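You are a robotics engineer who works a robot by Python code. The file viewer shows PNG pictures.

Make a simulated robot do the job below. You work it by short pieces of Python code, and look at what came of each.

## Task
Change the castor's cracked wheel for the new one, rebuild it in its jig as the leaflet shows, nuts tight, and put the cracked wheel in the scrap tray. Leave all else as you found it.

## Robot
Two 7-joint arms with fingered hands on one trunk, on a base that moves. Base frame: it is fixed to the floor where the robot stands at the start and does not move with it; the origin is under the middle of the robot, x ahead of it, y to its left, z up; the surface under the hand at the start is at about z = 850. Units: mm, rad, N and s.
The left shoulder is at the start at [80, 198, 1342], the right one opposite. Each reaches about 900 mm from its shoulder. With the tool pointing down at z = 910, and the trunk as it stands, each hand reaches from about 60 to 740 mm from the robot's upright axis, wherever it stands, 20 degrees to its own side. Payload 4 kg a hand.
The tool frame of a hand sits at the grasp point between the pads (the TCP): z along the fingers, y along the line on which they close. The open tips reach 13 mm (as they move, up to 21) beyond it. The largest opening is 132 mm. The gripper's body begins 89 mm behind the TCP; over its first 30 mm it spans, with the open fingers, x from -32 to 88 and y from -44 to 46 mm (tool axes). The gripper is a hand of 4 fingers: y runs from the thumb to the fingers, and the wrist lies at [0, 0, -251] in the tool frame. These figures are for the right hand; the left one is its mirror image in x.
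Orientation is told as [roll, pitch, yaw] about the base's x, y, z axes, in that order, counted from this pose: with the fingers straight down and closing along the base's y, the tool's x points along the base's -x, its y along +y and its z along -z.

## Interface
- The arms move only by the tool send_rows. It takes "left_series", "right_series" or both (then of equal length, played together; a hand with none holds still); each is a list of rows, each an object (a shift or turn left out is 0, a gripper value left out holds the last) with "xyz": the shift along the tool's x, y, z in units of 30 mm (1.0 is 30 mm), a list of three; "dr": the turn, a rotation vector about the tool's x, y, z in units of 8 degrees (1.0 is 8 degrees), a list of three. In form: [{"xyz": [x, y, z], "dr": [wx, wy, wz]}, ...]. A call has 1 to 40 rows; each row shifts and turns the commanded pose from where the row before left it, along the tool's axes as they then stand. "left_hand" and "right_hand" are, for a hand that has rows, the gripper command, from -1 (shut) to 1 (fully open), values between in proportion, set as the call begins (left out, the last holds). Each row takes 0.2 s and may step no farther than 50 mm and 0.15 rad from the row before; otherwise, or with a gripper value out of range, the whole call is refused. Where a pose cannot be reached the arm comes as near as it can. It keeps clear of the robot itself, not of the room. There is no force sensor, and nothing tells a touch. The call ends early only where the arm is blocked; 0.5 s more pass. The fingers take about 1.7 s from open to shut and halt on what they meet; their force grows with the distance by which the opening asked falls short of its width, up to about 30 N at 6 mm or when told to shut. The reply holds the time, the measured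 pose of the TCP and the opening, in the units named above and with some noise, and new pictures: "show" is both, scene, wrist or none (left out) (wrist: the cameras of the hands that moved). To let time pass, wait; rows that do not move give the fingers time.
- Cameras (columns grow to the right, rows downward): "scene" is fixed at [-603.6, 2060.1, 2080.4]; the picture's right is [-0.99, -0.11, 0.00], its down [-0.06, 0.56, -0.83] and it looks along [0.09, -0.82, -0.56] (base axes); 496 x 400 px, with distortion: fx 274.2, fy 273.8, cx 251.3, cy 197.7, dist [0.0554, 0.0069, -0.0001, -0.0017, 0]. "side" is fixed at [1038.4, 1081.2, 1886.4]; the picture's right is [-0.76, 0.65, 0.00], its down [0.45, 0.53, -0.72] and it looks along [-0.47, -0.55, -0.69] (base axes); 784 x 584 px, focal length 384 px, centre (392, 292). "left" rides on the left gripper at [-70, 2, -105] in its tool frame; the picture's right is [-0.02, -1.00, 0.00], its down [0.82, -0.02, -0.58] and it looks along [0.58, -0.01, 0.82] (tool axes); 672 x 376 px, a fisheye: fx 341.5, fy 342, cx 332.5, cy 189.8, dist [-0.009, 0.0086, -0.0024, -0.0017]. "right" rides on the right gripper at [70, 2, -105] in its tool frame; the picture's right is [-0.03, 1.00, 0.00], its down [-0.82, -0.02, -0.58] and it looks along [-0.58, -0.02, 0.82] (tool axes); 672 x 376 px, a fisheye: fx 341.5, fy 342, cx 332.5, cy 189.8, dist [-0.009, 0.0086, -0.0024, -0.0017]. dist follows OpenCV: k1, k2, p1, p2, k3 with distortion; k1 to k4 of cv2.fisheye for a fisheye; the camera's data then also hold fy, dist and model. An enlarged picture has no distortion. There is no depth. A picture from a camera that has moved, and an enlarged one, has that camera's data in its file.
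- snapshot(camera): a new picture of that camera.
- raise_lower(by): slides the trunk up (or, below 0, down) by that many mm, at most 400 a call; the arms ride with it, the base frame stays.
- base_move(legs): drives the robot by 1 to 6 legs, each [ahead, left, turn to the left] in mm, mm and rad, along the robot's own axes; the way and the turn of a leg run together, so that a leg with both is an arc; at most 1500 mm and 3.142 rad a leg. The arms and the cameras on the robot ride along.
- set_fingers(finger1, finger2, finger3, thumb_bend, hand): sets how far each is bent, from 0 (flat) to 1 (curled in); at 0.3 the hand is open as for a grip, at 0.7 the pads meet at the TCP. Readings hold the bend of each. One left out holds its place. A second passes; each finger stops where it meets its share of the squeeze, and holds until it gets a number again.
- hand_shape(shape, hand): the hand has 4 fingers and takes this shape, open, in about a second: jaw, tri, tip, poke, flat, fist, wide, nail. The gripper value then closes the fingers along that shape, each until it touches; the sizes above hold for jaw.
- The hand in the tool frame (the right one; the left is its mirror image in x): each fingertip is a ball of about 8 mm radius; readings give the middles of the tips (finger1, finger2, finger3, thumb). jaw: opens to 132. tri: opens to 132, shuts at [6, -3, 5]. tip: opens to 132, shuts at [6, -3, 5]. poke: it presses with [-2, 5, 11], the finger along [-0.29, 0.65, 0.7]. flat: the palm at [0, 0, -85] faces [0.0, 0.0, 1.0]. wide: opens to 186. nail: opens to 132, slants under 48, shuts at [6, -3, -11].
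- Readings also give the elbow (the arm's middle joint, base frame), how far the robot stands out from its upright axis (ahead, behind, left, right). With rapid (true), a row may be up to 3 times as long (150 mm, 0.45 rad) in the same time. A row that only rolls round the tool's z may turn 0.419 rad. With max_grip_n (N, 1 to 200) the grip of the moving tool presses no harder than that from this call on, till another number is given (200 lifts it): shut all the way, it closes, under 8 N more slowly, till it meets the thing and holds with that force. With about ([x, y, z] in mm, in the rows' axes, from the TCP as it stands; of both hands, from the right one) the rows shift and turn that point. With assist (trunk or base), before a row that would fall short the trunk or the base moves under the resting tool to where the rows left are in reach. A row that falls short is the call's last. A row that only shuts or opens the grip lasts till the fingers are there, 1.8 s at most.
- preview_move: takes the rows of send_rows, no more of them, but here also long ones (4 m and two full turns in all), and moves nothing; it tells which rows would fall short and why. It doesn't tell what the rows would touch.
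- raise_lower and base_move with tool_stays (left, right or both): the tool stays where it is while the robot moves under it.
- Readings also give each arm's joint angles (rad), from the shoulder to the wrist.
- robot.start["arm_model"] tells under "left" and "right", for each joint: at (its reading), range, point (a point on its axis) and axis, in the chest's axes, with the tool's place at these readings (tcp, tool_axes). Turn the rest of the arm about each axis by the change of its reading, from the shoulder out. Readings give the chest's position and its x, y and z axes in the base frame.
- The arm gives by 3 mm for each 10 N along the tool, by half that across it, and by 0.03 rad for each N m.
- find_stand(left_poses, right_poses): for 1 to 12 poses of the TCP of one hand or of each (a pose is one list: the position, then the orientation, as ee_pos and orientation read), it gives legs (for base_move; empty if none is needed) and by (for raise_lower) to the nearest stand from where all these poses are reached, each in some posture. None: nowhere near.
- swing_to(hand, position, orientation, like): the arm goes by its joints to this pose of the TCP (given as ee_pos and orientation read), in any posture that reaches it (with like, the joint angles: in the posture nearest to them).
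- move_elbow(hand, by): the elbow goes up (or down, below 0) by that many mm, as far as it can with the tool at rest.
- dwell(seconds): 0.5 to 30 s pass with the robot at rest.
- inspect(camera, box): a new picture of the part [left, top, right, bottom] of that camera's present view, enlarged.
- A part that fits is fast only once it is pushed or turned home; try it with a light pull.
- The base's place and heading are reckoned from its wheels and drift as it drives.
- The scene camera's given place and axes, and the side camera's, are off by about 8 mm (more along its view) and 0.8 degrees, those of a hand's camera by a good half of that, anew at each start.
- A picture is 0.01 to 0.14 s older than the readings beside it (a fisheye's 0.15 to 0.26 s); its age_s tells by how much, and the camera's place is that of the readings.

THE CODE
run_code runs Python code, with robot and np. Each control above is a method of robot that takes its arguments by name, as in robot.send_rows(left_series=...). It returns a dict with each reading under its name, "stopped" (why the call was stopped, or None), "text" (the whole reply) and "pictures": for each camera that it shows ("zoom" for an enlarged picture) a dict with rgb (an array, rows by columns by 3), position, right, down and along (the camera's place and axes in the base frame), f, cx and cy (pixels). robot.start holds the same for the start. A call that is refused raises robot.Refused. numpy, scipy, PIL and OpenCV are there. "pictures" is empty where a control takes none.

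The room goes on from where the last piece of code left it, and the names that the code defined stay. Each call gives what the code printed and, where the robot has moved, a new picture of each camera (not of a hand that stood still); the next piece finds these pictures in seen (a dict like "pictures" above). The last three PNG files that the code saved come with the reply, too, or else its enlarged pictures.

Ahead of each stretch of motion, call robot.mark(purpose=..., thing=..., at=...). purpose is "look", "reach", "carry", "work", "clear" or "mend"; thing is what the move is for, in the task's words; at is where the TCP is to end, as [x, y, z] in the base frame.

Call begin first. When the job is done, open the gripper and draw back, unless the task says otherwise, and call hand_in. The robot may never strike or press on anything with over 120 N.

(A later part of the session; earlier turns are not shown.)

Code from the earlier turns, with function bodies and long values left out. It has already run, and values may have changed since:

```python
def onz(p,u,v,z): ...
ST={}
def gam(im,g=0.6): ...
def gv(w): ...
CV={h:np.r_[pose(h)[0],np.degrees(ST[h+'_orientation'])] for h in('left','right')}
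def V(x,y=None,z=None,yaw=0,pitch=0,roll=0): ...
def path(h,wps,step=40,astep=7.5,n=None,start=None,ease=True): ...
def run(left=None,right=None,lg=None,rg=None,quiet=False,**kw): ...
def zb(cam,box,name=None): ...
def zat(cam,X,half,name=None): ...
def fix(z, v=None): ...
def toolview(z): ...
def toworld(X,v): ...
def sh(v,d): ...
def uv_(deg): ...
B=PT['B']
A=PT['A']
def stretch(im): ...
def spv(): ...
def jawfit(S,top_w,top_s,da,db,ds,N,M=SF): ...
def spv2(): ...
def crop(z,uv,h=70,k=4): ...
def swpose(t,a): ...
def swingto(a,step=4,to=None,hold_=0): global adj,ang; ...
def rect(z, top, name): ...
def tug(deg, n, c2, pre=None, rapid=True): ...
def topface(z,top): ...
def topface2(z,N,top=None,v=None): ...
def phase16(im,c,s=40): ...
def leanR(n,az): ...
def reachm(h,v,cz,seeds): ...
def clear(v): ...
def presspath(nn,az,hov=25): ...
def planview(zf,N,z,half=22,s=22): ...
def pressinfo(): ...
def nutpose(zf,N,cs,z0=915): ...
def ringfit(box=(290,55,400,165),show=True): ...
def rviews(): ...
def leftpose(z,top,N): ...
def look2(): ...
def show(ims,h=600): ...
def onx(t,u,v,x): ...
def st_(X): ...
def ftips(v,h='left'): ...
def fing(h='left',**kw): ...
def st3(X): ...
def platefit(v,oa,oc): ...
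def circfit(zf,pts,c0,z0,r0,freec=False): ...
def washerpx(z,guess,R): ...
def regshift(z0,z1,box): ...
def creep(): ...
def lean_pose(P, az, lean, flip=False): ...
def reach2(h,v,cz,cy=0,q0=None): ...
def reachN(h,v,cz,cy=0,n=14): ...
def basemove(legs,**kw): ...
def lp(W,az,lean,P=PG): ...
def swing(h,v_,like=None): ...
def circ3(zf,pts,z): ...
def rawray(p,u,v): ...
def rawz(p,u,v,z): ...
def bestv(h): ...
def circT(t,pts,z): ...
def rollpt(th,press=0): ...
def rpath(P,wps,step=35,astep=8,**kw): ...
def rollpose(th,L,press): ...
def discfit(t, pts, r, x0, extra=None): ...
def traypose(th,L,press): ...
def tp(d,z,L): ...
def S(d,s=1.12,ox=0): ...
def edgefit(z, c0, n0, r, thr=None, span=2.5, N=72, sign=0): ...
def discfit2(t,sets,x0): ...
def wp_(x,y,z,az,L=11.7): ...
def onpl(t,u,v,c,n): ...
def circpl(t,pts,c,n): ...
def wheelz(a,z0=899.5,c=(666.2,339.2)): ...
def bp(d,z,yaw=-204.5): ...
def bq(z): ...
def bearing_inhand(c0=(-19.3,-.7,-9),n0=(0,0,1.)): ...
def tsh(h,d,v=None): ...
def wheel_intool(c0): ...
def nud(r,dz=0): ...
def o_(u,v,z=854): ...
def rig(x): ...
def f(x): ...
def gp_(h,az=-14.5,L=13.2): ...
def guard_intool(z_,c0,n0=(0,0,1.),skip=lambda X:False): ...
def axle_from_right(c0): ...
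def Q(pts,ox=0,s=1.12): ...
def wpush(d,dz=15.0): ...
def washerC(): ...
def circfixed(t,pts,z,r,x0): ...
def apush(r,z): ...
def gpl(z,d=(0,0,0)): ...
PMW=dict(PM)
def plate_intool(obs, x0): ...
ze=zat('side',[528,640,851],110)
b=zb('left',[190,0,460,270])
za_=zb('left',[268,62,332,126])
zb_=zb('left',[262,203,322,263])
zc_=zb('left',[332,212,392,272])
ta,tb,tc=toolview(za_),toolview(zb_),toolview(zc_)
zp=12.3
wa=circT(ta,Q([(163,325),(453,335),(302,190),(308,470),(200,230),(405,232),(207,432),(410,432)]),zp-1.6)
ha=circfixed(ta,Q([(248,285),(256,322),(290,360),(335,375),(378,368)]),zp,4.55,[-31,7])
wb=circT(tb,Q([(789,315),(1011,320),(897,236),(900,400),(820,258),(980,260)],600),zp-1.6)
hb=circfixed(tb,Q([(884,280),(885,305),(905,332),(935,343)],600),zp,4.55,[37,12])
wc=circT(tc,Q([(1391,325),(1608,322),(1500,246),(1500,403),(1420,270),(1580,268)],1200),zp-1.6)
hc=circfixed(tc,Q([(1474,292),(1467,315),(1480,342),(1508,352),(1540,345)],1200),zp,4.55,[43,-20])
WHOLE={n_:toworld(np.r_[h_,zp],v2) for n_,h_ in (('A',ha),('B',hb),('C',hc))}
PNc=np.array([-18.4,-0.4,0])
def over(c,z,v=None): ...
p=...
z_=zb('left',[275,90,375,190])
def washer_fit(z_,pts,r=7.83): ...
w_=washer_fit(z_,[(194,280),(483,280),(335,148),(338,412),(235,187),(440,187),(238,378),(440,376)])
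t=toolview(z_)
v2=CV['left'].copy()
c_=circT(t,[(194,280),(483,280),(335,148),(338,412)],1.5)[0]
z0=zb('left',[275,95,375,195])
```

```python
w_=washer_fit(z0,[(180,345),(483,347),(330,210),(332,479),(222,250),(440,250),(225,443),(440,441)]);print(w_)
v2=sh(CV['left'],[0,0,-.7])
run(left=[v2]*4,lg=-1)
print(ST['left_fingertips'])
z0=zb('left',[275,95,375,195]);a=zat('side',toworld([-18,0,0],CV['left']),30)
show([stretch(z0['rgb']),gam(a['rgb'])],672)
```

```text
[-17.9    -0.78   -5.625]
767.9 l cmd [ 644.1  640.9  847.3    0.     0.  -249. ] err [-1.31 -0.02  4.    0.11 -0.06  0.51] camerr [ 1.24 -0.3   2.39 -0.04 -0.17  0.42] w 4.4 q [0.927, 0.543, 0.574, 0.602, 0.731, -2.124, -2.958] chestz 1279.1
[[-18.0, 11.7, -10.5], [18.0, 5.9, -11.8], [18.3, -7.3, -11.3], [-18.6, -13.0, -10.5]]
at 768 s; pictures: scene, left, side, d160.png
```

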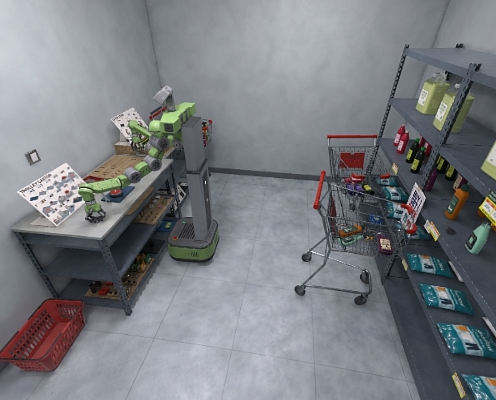

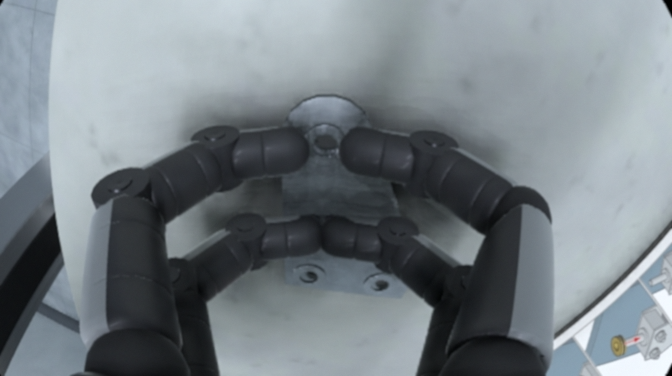

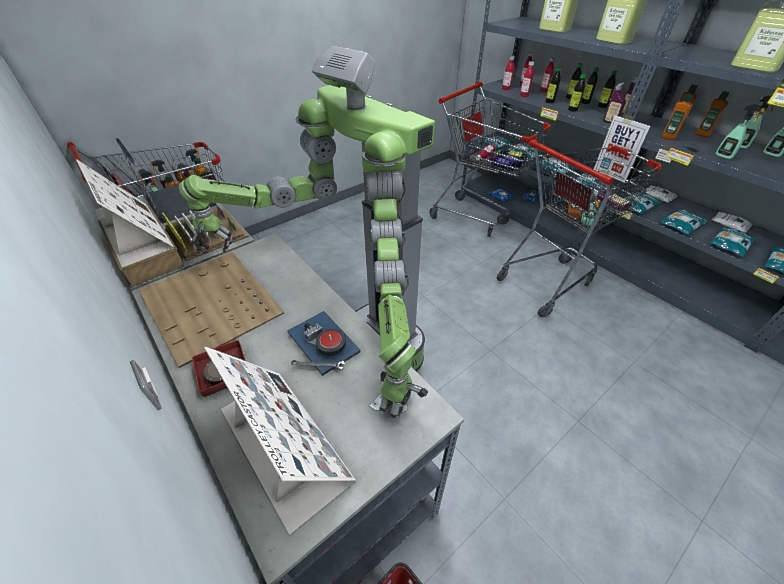

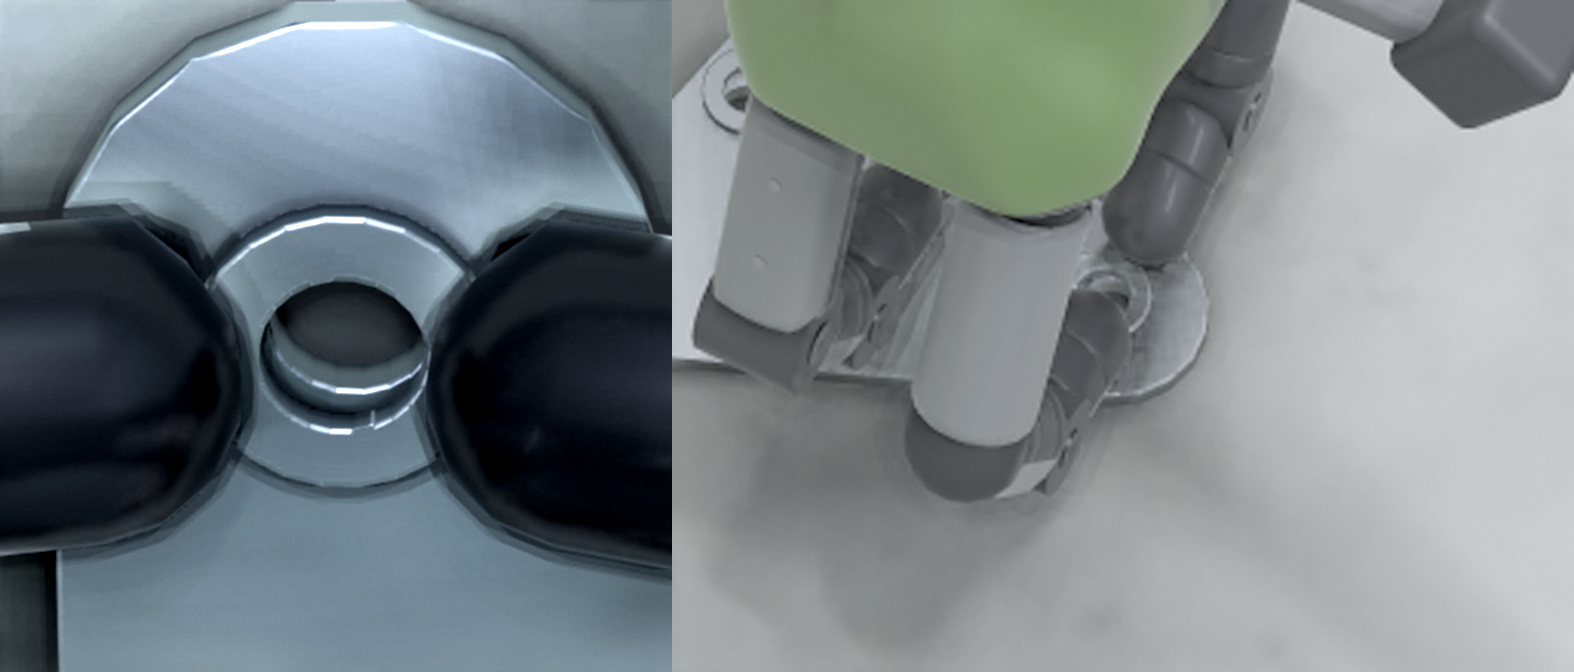

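```python
def woff(z_,wp,hp,zp):
    t=toolview(z_);w_=circT(t,wp,zp-1.6);h_=circfixed(t,hp,zp,4.55,w_[0]);print('washer',w_,'hole',h_,'off',h_-w_[0]);return h_-w_[0]
o=woff(z0,[(222,268),(275,230),(345,218),(410,232),(462,268),(250,460),(345,488),(430,466)],[(272,330),(280,355),(305,380),(345,390),(390,383),(420,360)],-4.2)
v2=CV['left'].copy()
run(left=[tsh('left',[0,0,-1.2],v2),tsh('left',[o[0]*.5,o[1]*.5,-2],v2)]+[tsh('left',[o[0],o[1],-2],v2)]*3)
print(ST['left_fingertips'])
z0=zb('left',[275,95,375,195]);show([stretch(z0['rgb'])],672)
```

```text
washer (array([-17.55,  -1.39]), np.float64(7.88)) hole [-19.35  -1.85] off [-1.8  -0.46]
769.0 l cmd [ 643.9  642.8  849.3    0.     0.  -249. ] err [-1.49 -1.16  2.6   0.11  0.    0.51] camerr [-0.47 -1.41  1.99 -0.03 -0.17  0.51] w 4.0 q [0.929, 0.55, 0.572, 0.597, 0.733, -2.126, -2.958] chestz 1279.1
[[-18.0, 11.7, -10.5], [18.0, 5.9, -11.8], [18.3, -7.3, -11.3], [-18.6, -13.0, -10.5]]
at 769 s; pictures: scene, side, d161.png
```

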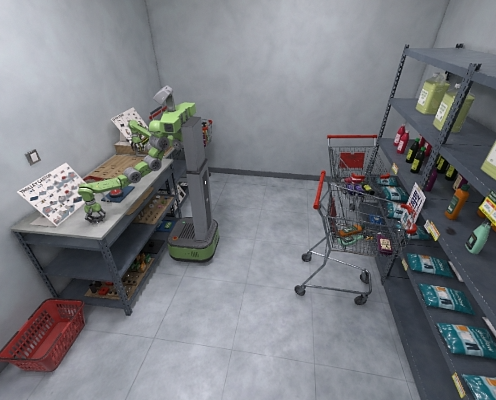

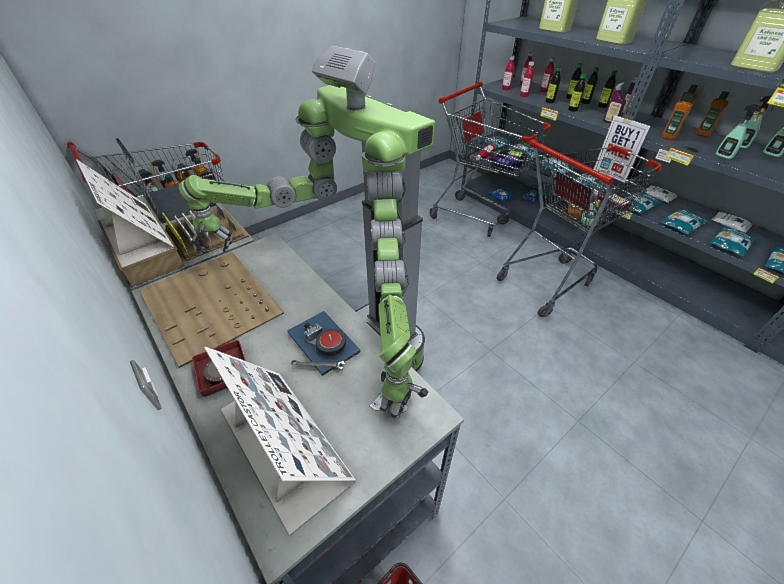

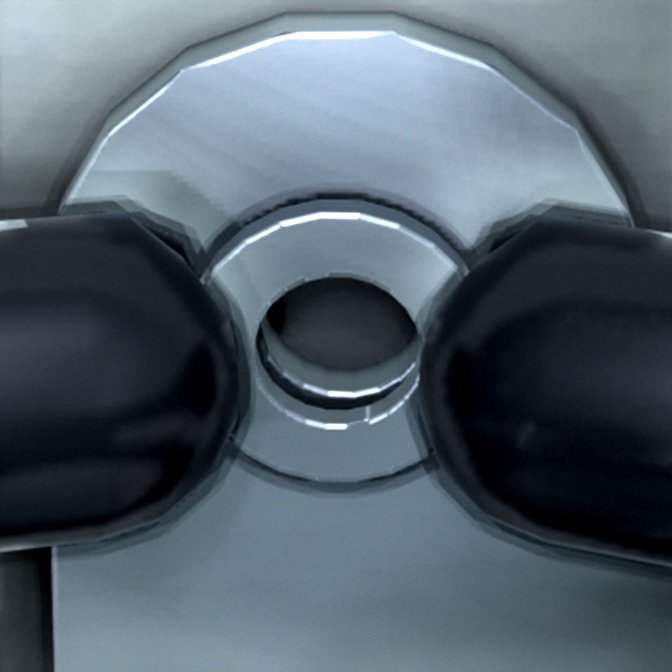

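```python
v2=CV['left'].copy()
run(left=[tsh('left',[-.3,0,1.3],v2)]*2,quiet=True)
v2=CV['left'].copy()
run(left=[v2,v2,sh(v2,[0,0,2]),sh(v2,[0,0,6]),sh(v2,[0,0,6])],lg=gv(16))
z0=zb('left',[275,85,375,185]);z1=zb('left',[275,235,415,305])
show([stretch(z0['rgb']),stretch(z1['rgb'])],672)
```

```text
771.5 l cmd [ 643.8  643.   854.     0.     0.  -249. ] err [-0.58 -0.54  2.1   0.11  0.    0.51] camerr [ 0.51 -0.52  1.87 -0.04 -0.19  0.39] w 16.3 q [0.929, 0.552, 0.579, 0.595, 0.74, -2.138, -2.951] chestz 1279.1
at 772 s; pictures: scene, left, side, d162.png
```

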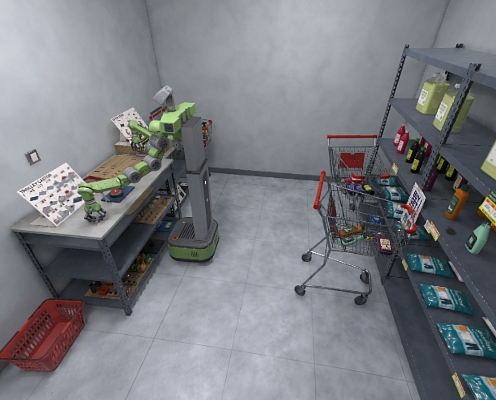

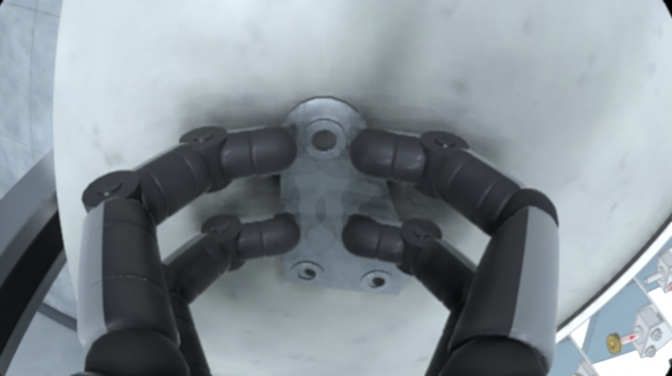

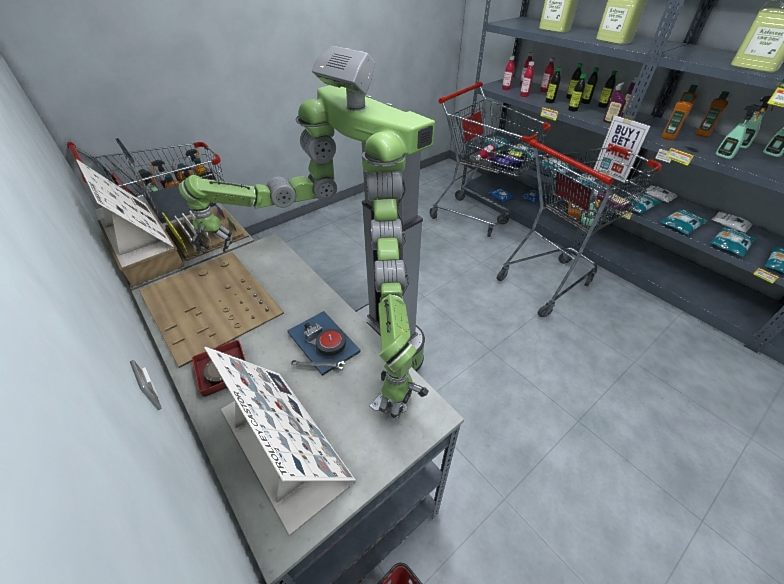

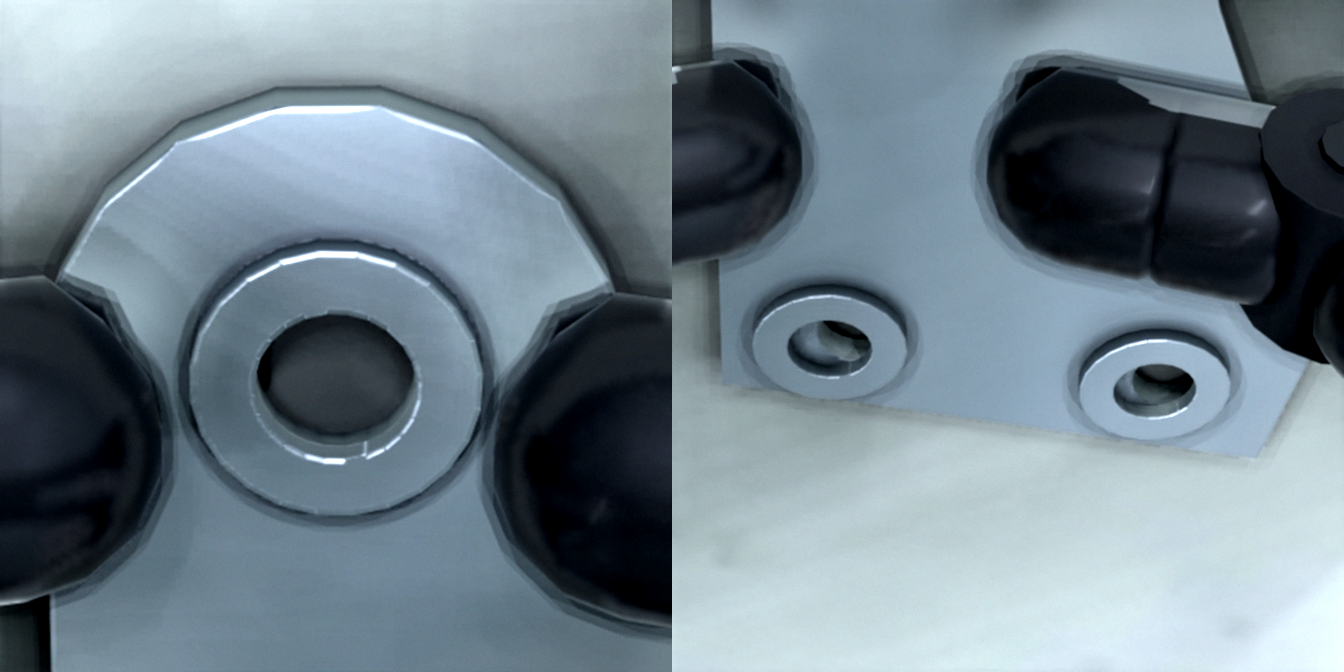

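```python
t=toolview(z1);v2=CV['left'].copy();zw=0.3
wB=circT(t,[(81,343),(235,347),(157,294),(160,399)],zw);wC=circT(t,[(407,390),(558,386),(483,339),(482,440)],zw);print(wB,wC)
tB=wB[0]+[-.5,-1.8];tC=wC[0]+[-.3,-1.5];vB=over(tB,853,v2);vC=over(tC,853,v2)
p=path('left',[sh(vB,[0,0,3])],step=25)+[vB]*4
run(left=p)
z0=zb('left',[275,85,375,185]);show([stretch(z0['rgb'])],672)
```

```text
(array([54.84,  6.4 ]), np.float64(8.09)) (array([ 60.55, -27.97]), np.float64(8.13))
773.3 l cmd [ 665.2  573.4  853.     0.     0.  -249. ] err [-0.64  0.34  2.8   0.11 -0.06  0.51] camerr [ 1.04 -0.01  0.71  0.03 -0.15  0.46] w 16.3 q [0.817, 0.318, 0.784, 0.693, 0.805, -2.244, -2.773] chestz 1279.1
at 773 s; pictures: scene, left, side, d163.png
```

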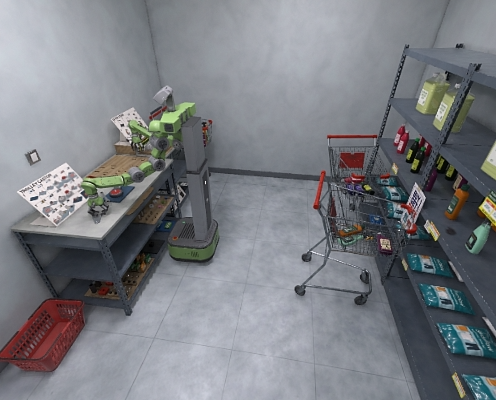

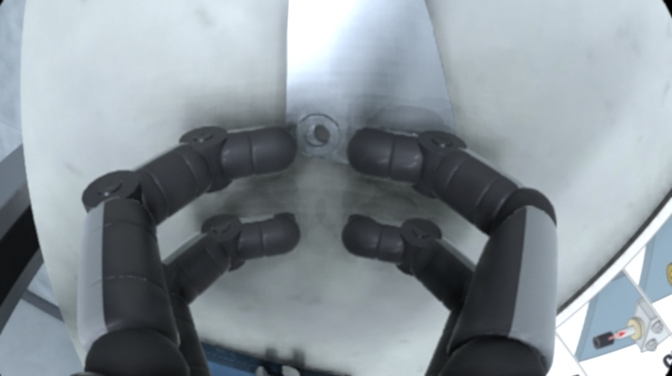

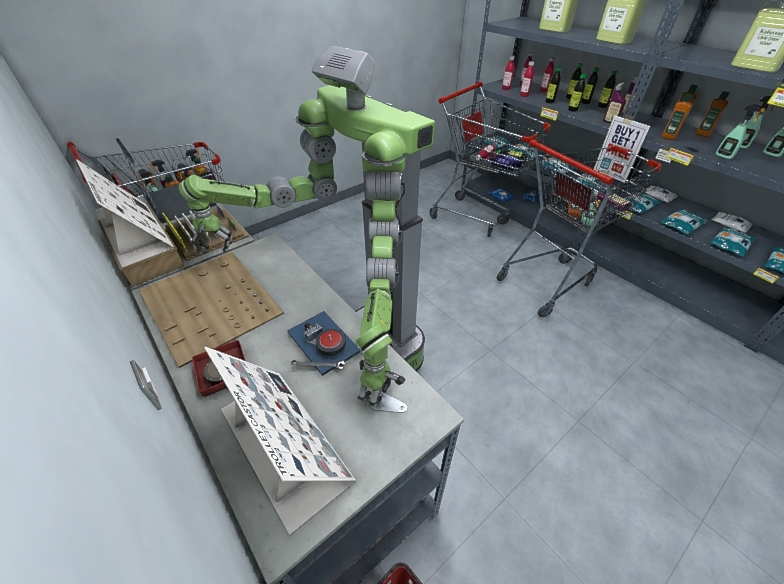

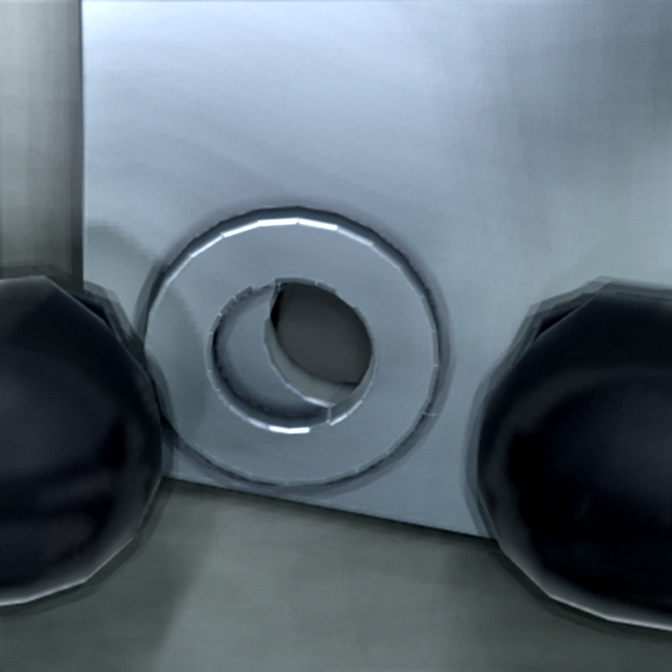

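```python
w_=washer_fit(z0,[(146,345),(438,355),(298,221),(290,484),(188,258),(400,265),(190,445),(395,445)]);print(w_)
o=woff(z0,[(146,345),(438,355),(298,221),(290,484),(188,258),(400,265),(190,445),(395,445)],[(274,290),(265,335),(282,378),(328,406)],1.6)
t=toolview(z0);c_=circT(t,[(146,345),(438,355),(298,221),(290,484)],0)[0];v2=CV['left'].copy();c_=c_+[-.3,-1.4]
run(left=[over(c_,850.5,v2),over(c_,848.3,v2),over(c_,847.8,v2)],quiet=True)
run(left=[CV['left']]*4,lg=-1)
print(ST['left_fingertips'])
v2=CV['left'].copy()
z0=zb('left',[275,95,375,195]);show([stretch(z0['rgb'])],672)
```

```text
[-18.55    1.53   -0.125]
washer (array([-18.48,   1.53]), np.float64(7.84)) hole [-19.24  -1.41] off [-0.76 -2.94]
775.6 l cmd [ 664.6  573.5  847.8    0.     0.  -249. ] err [ 0.07 -1.11  4.2   0.11 -0.06  0.51] camerr [ 0.53 -0.68  3.4   0.01 -0.25  0.47] w 3.3 q [0.817, 0.311, 0.778, 0.698, 0.799, -2.234, -2.78] chestz 1279.1
[[-18.1, 12.1, -9.5], [17.8, 6.4, -10.9], [18.5, -5.6, -11.1], [-18.9, -12.3, -10.4]]
at 776 s; pictures: scene, left, side, d164.png
```

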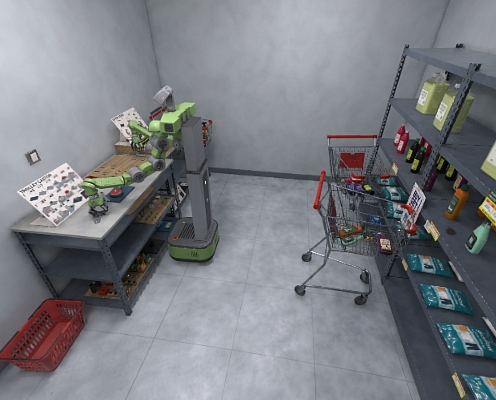

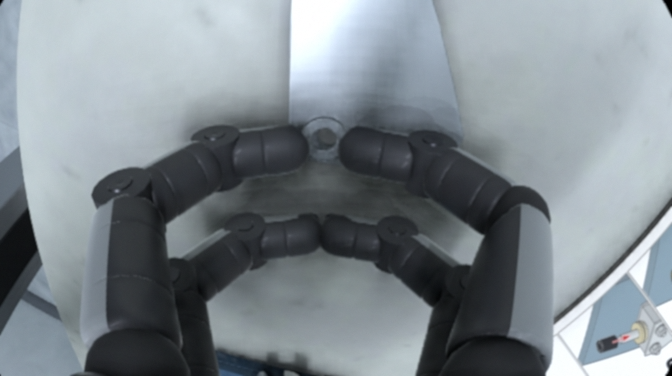

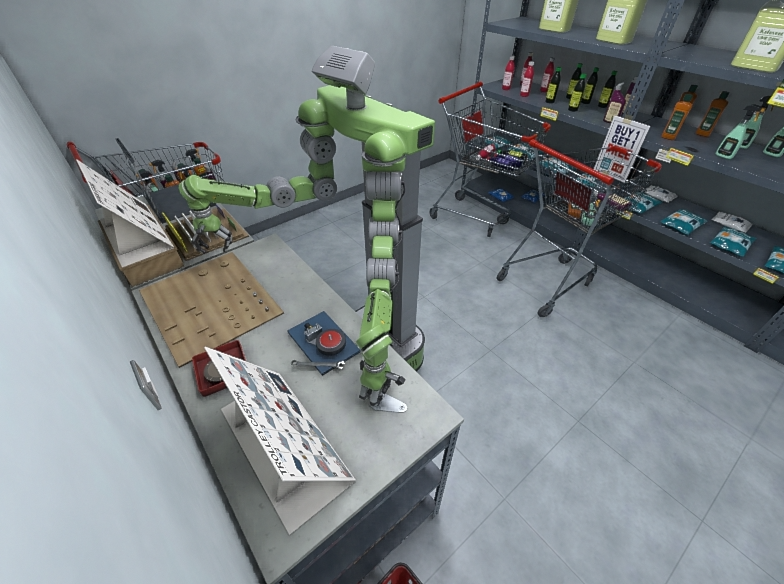

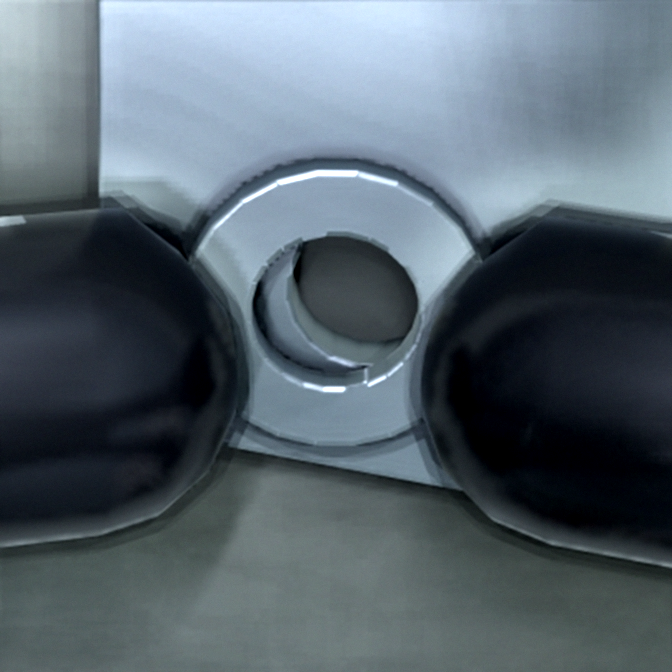

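```python
o=woff(z0,[(197,248),(260,192),(335,173),(410,192),(472,250),(245,420),(335,446),(420,424)],[(297,250),(288,290),(300,330),(330,356),(368,367)],-3.8)
v2=CV['left'].copy()
run(left=[tsh('left',[0,0,-1.0],v2),tsh('left',[o[0]*.5,o[1]*.5,-1.5],v2)]+[tsh('left',[o[0],o[1],-1.5],v2)]*3)
z0=zb('left',[275,95,375,195]);show([stretch(z0['rgb'])],672)
```

```text
washer (array([-19.79,  -0.94]), np.float64(7.77)) hole [-20.52  -2.97] off [-0.73 -2.03]
776.7 l cmd [ 666.3  574.9  849.3    0.     0.  -249. ] err [-0.56 -1.92  3.    0.11 -0.06  0.51] camerr [ 0.9   0.24  1.47 -0.02 -0.19  0.48] w 3.3 q [0.815, 0.321, 0.771, 0.691, 0.798, -2.232, -2.78] chestz 1279.1
at 777 s; pictures: scene, side, d165.png
```

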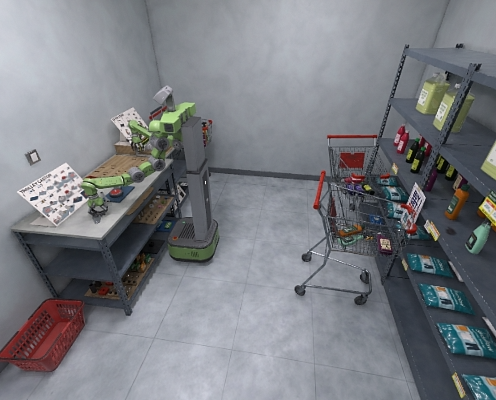

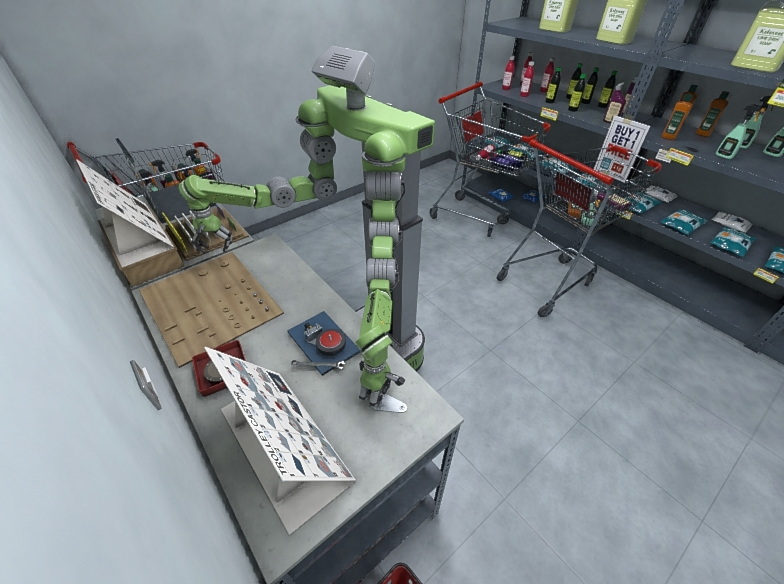

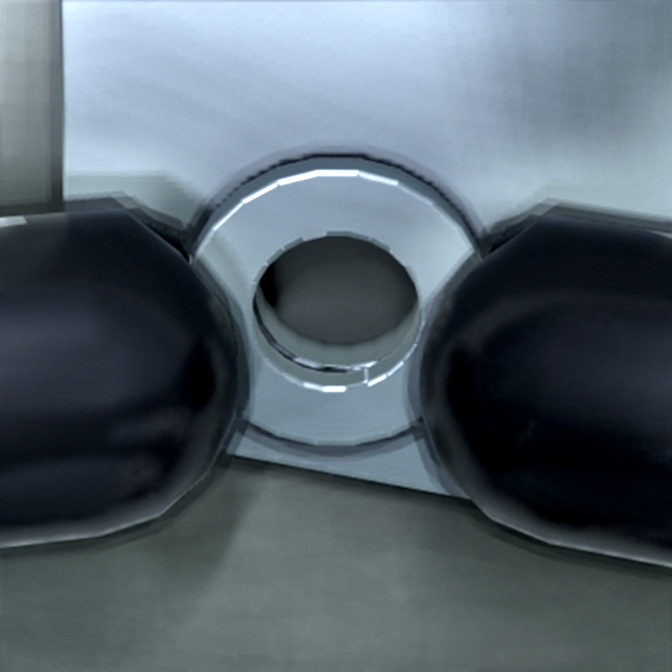

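```python
v2=CV['left'].copy()
run(left=[tsh('left',[0,0,1.0],v2)]*2,quiet=True)
v2=CV['left'].copy();vC=tsh('left',[4.9,-32.2,0],v2);vC[2]=853
run(left=[v2,v2,sh(v2,[0,0,2]),sh(v2,[0,0,6]),sh(v2*.6+vC*.4,[0,0,5]),sh(vC,[0,0,2]),vC,vC,vC,vC],lg=gv(16))
z0=zb('left',[275,85,375,185]);z1=zb('left',[195,70,295,170]);show([stretch(z1['rgb']),stretch(z0['rgb'])],672)
```

```text
780.2 l cmd [ 698.1  581.9  853.     0.     0.  -249. ] err [ 0.13 -0.21  2.9   0.11 -0.06  0.51] camerr [ 2.04 -0.43  2.8  -0.03 -0.16  0.41] w 15.0 q [0.784, 0.487, 0.653, 0.599, 0.75, -2.157, -2.794] chestz 1279.1
at 780 s; pictures: scene, left, side, d166.png
```

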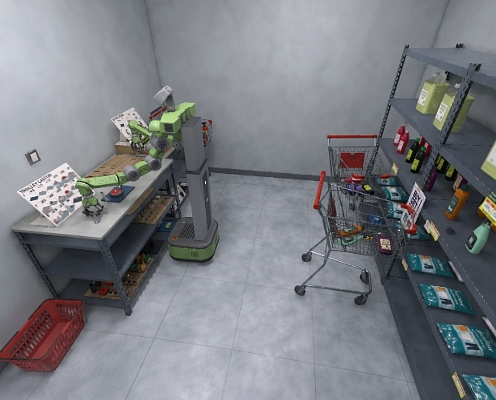

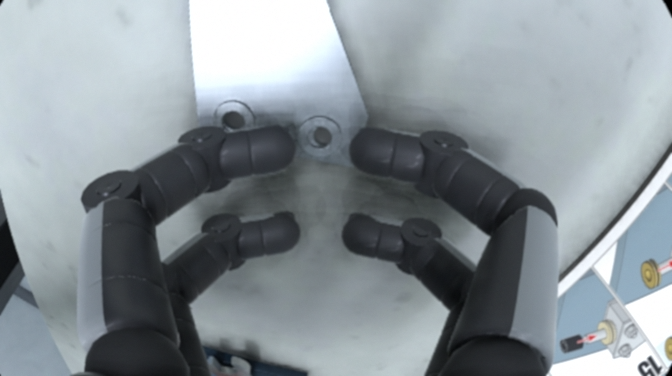

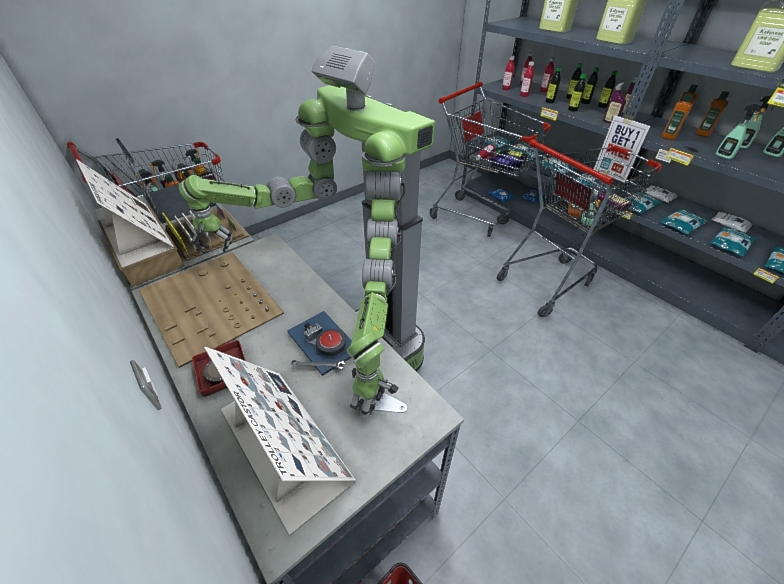

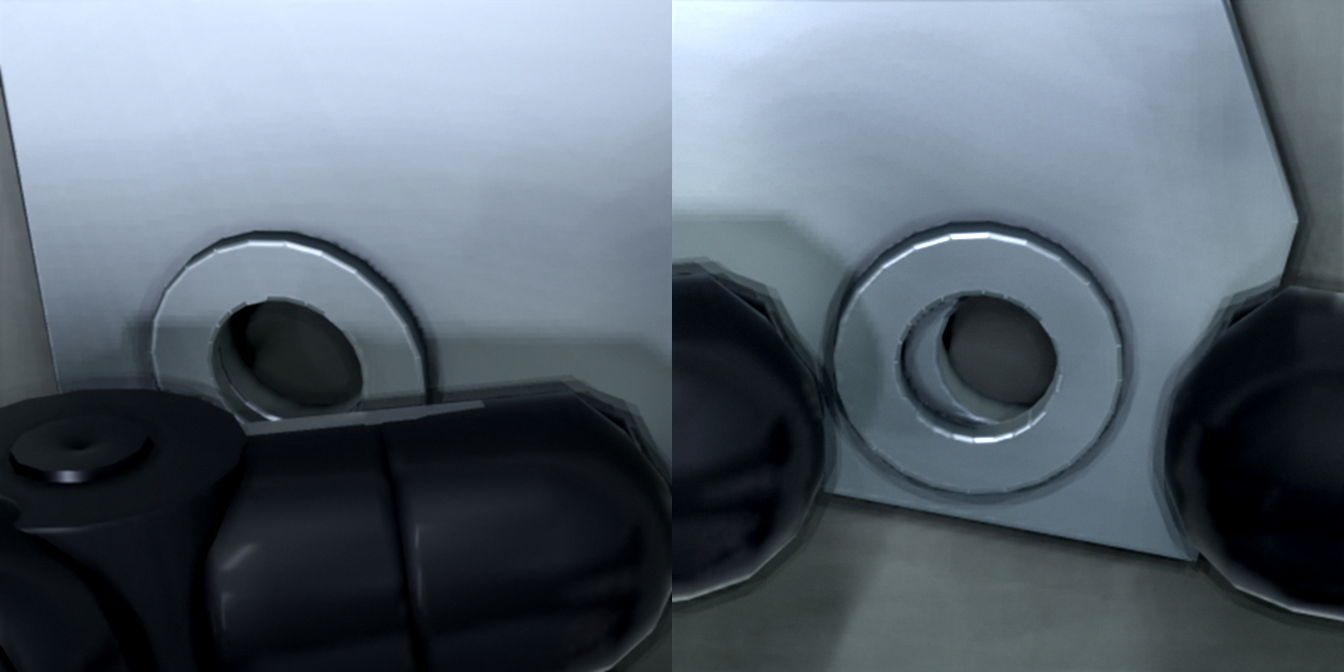

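```python
wp=[(u-672,v) for u,v in [(835,362),(1120,365),(978,235),(975,491),(878,272),(1080,272),(875,453),(1078,453)]]
o=woff(z0,wp,[(u-672,v) for u,v in [(952,305),(938,350),(948,388),(975,416),(1005,424)]],3.2)
t=toolview(z0);c_=circT(t,wp,1.6)[0];v2=CV['left'].copy();c_=c_+[.3,-0.3]
run(left=[over(c_,850.5,v2),over(c_,848.3,v2),over(c_,847.4,v2)],quiet=True)
run(left=[CV['left']]*4,lg=-1)
print(ST['left_fingertips'])
z0=zb('left',[275,95,375,195]);show([stretch(z0['rgb'])],672)
```

```text
washer (array([-17.06,   0.84]), np.float64(7.8)) hole [-17.22  -1.38] off [-0.16 -2.22]
782.4 l cmd [ 697.8  580.   847.4    0.     0.  -249. ] err [-0.58 -0.94  3.7   0.11 -0.06  0.51] camerr [ 0.01 -0.21  1.6  -0.06 -0.25  0.39] w 4.4 q [0.782, 0.475, 0.649, 0.607, 0.744, -2.145, -2.8] chestz 1279.1
[[-18.5, 13.9, -9.5], [17.7, 5.7, -11.9], [18.3, -5.9, -12.0], [-18.8, -12.6, -10.5]]
at 782 s; pictures: scene, left, side, d167.png
```

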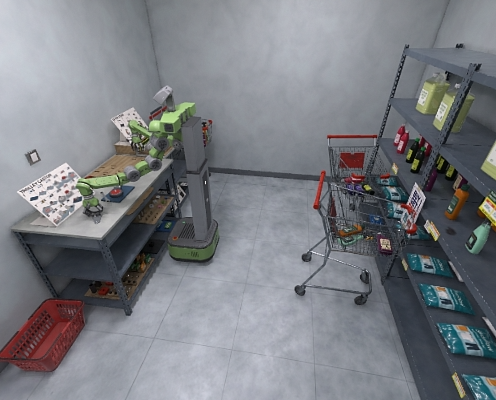

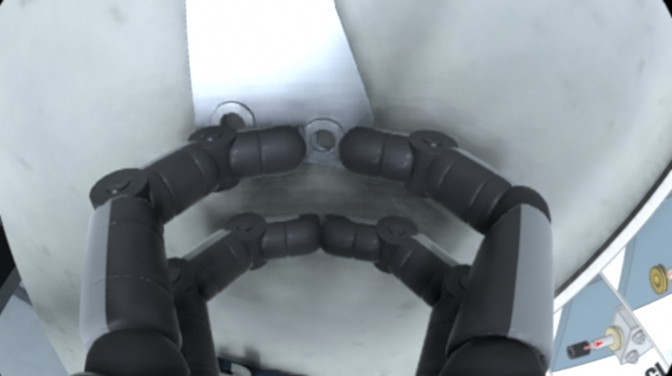

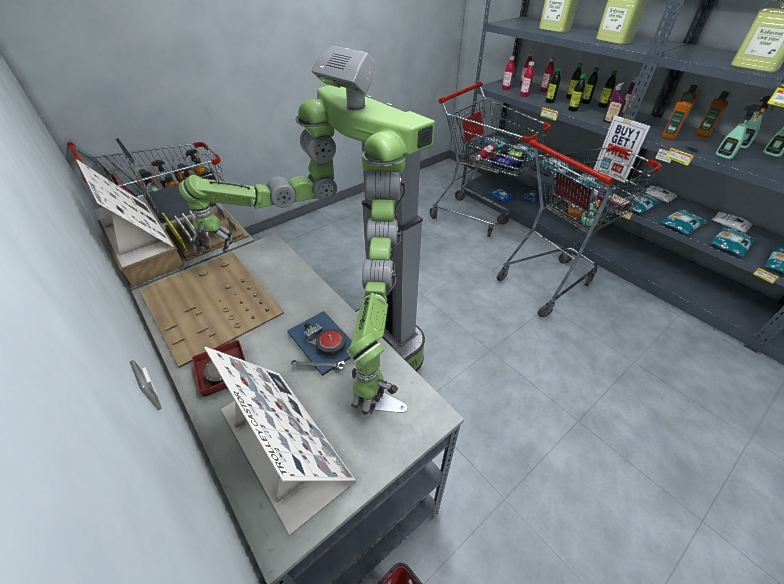

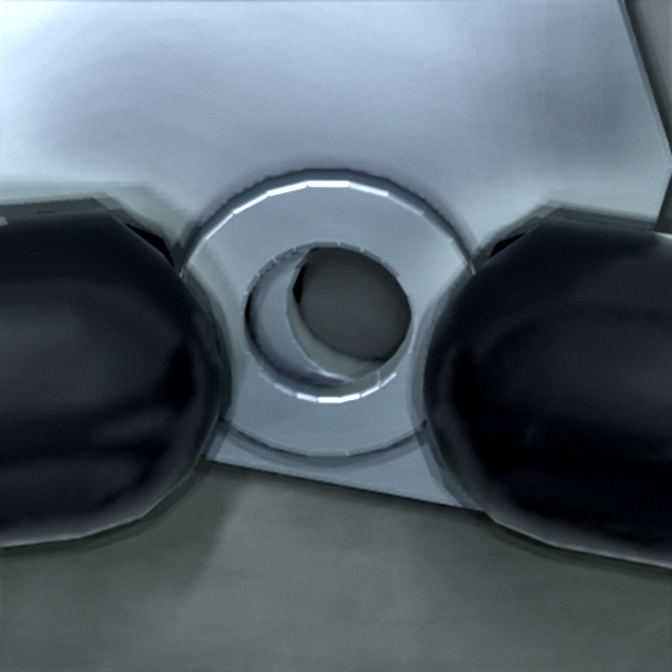

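```python
o=woff(z0,[(190,260),(252,203),(328,183),(405,203),(467,262),(238,432),(328,456),(415,434)],[(303,258),(287,300),(297,340),(325,370),(352,378)],-3.8)
v2=CV['left'].copy()
run(left=[tsh('left',[0,0,-1.0],v2),tsh('left',[o[0]*.5,o[1]*.5,-1.5],v2)]+[tsh('left',[o[0],o[1],-1.5],v2)]*3)
z0=zb('left',[275,95,375,195]);z1=zb('left',[180,70,280,170]);show([stretch(z1['rgb']),stretch(z0['rgb'])],672)
```

```text
washer (array([-19.18,  -0.62]), np.float64(7.83)) hole [-19.63  -2.96] off [-0.45 -2.34]
783.6 l cmd [ 699.8  581.3  848.9    0.     0.  -249. ] err [-0.6  -2.91  4.    0.11 -0.06  0.51] camerr [ 0.44 -0.75  2.64  0.08 -0.13  0.41] w 3.7 q [0.78, 0.482, 0.648, 0.602, 0.745, -2.147, -2.798] chestz 1279.1
at 784 s; pictures: scene, side, d168.png
```

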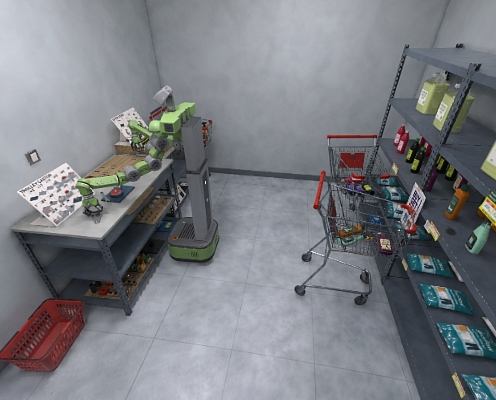

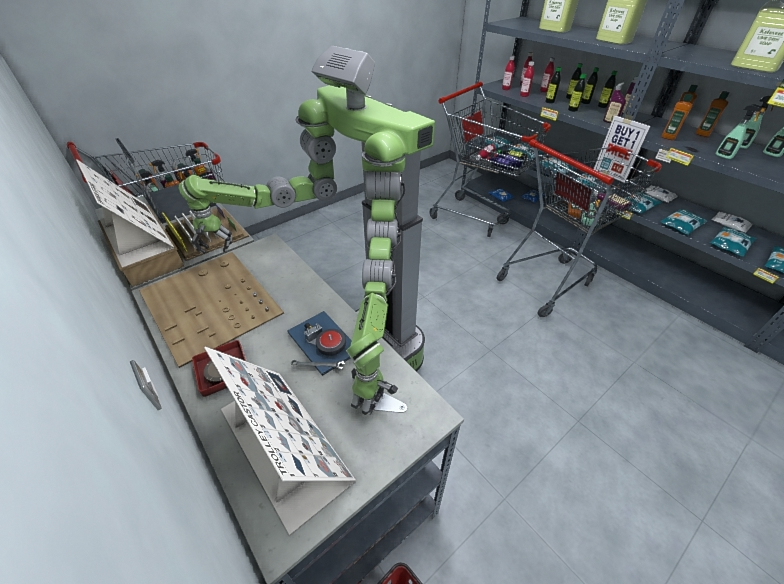

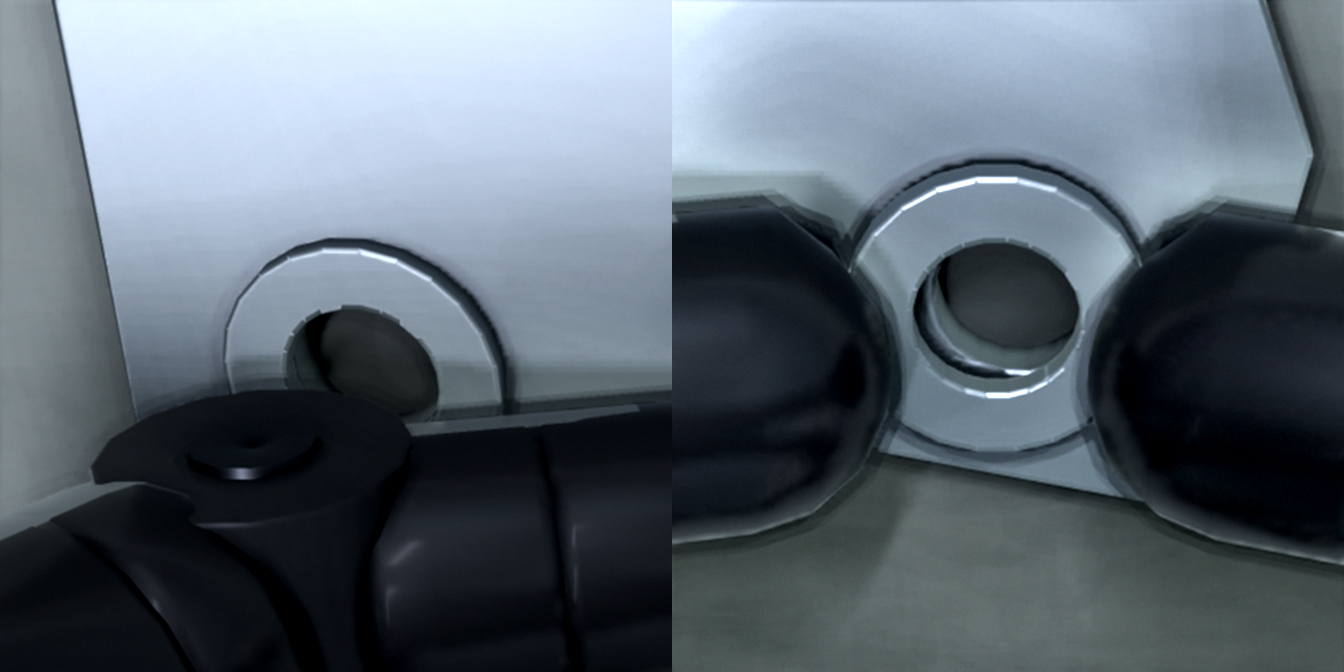

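```python
v2=CV['left'].copy()
run(left=[tsh('left',[-.1,-.9,0],v2),tsh('left',[-.1,-.9,1.0],v2),tsh('left',[-.1,-.9,1.0],v2)],quiet=True)
v2=CV['left'].copy()
run(left=[v2,v2,sh(v2,[0,0,2]),sh(v2,[0,0,7]),sh(v2,[0,0,12])],lg=gv(16),quiet=True)
zf=fix(ze);E1,E2=onz(zf,272,150,851),onz(zf,700,565,851);print(E1,E2,np.degrees(np.arctan2(*(E2-E1)[1::-1])))
ax=np.degrees(np.arctan2(*(WHOLE['C']-WHOLE['A'])[1::-1]))-np.degrees(np.arctan2(16.5,79.3));print('axis',ax)
GPc=np.r_[(WHOLE['A']+uv_(ax)*37)[:2],0]
p=path('left',[V(GPc+[0,0,864],yaw=ax-180)],step=22)
robot.mark(purpose='reach',thing='upper plate',at=[float(x) for x in GPc+[0,0,846]])
run(left=p+[p[-1]]*3,lg=gv(55))
print(ST['left_fingertips'])
b=zb('left',[190,0,460,270]);show([stretch(b['rgb'])],672)
```

```text
[515.772 568.5   851.   ] [521.456 791.74  851.   ] 88.54135609893314
axis -59.532032556367085
788.1 l cmd [ 657.4  626.7  864.     0.     0.  -239.5] err [ 0.23 -2.17  4.4   0.11 -0.23  0.37] camerr [ 1.31 -2.28  5.61  0.   -0.24  0.37] w 55.1 q [0.888, 0.515, 0.656, 0.593, 0.773, -2.197, -2.712] chestz 1277.2
[[-18.1, 35.1, -5.8], [18.1, 34.9, -6.4], [18.3, -34.9, -5.9], [-17.9, -35.7, -6.5]]
at 788 s; pictures: scene, left, side, d169.png
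```

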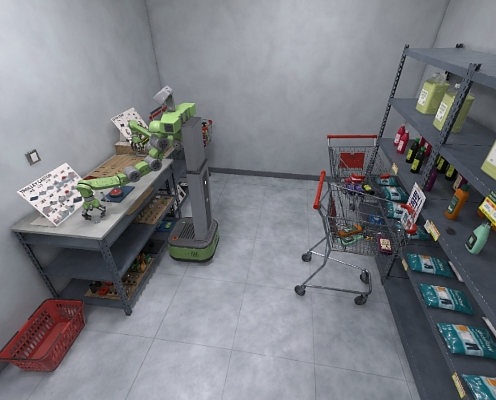

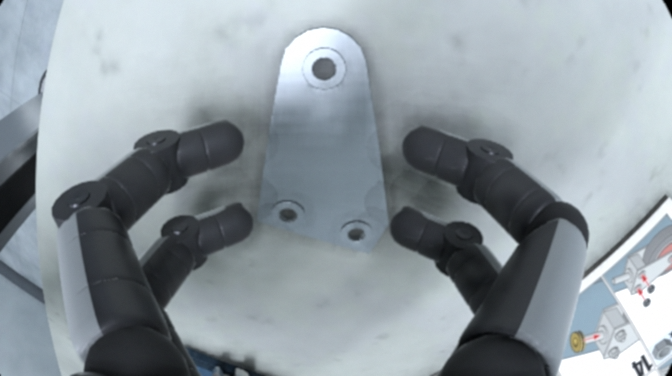

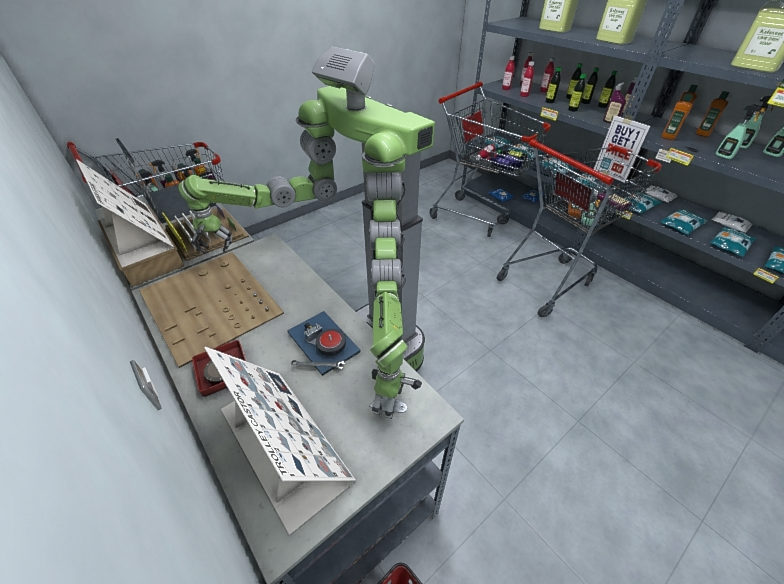

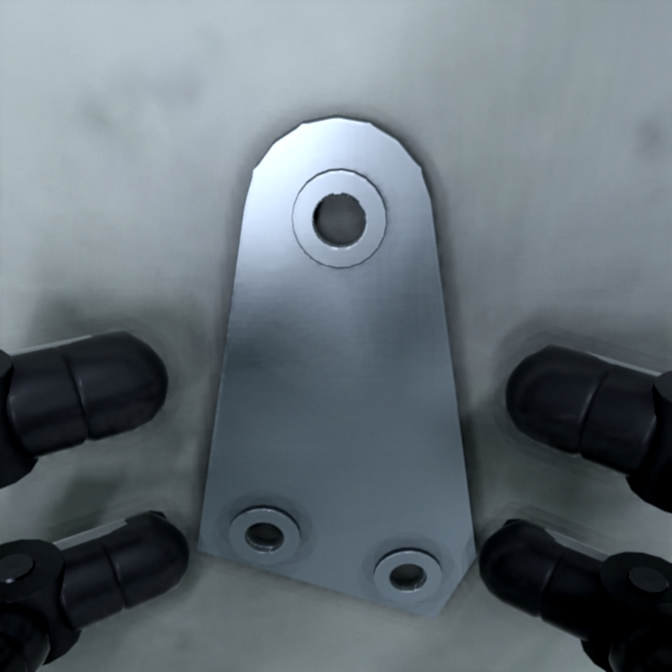

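```python
PMW['B']=np.array([67.6,-15.2,1.6])
t=toolview(b)
xp,Rp=plate_intool([(t,{'A':(339,218),'B':(265,533),'C':(407,573),'p1':(199,550),'p2':(437,613),'t0':(337,117),'tl':(302,123),'tr':(371,123),'l2':(253,171),'r2':(420,167)})],np.array([-36,0,14,0,0,0.]))
v2=CV['left'].copy();dy=(xp[:3]+Rp@[40,0,0])[1]+.3
v3=tsh('left',[xp[0]+37.5,dy,0],v2)
run(left=[np.r_[v3[:2],z,v3[3:]] for z in (860,854,849.5,846.5,845)],quiet=True)
v3=CV['left'].copy();v3[2]=844
run(left=[v3]*6,lg=-1)
print(ST['left_fingertips'])
b=zb('left',[190,10,460,280]);show([stretch(b['rgb'])],672)
```

```text
plate in tool [-38.74   0.61  15.38  -1.31  -0.93  -0.24] res 0.81
791.2 l cmd [ 656.1  627.4  844.     0.     0.  -239.5] err [-1.6   0.34  4.2  -0.06 -0.11  0.43] camerr [ 0.96 -0.57  4.72 -0.21 -0.24  0.52] w 41.9 q [0.895, 0.525, 0.595, 0.599, 0.73, -2.122, -2.763] chestz 1276.9
[[-18.0, 23.3, -10.8], [18.0, 32.2, -11.3], [17.8, -32.8, -10.0], [-19.1, -26.8, -11.8]]
at 791 s; pictures: scene, left, side, d170.png
```

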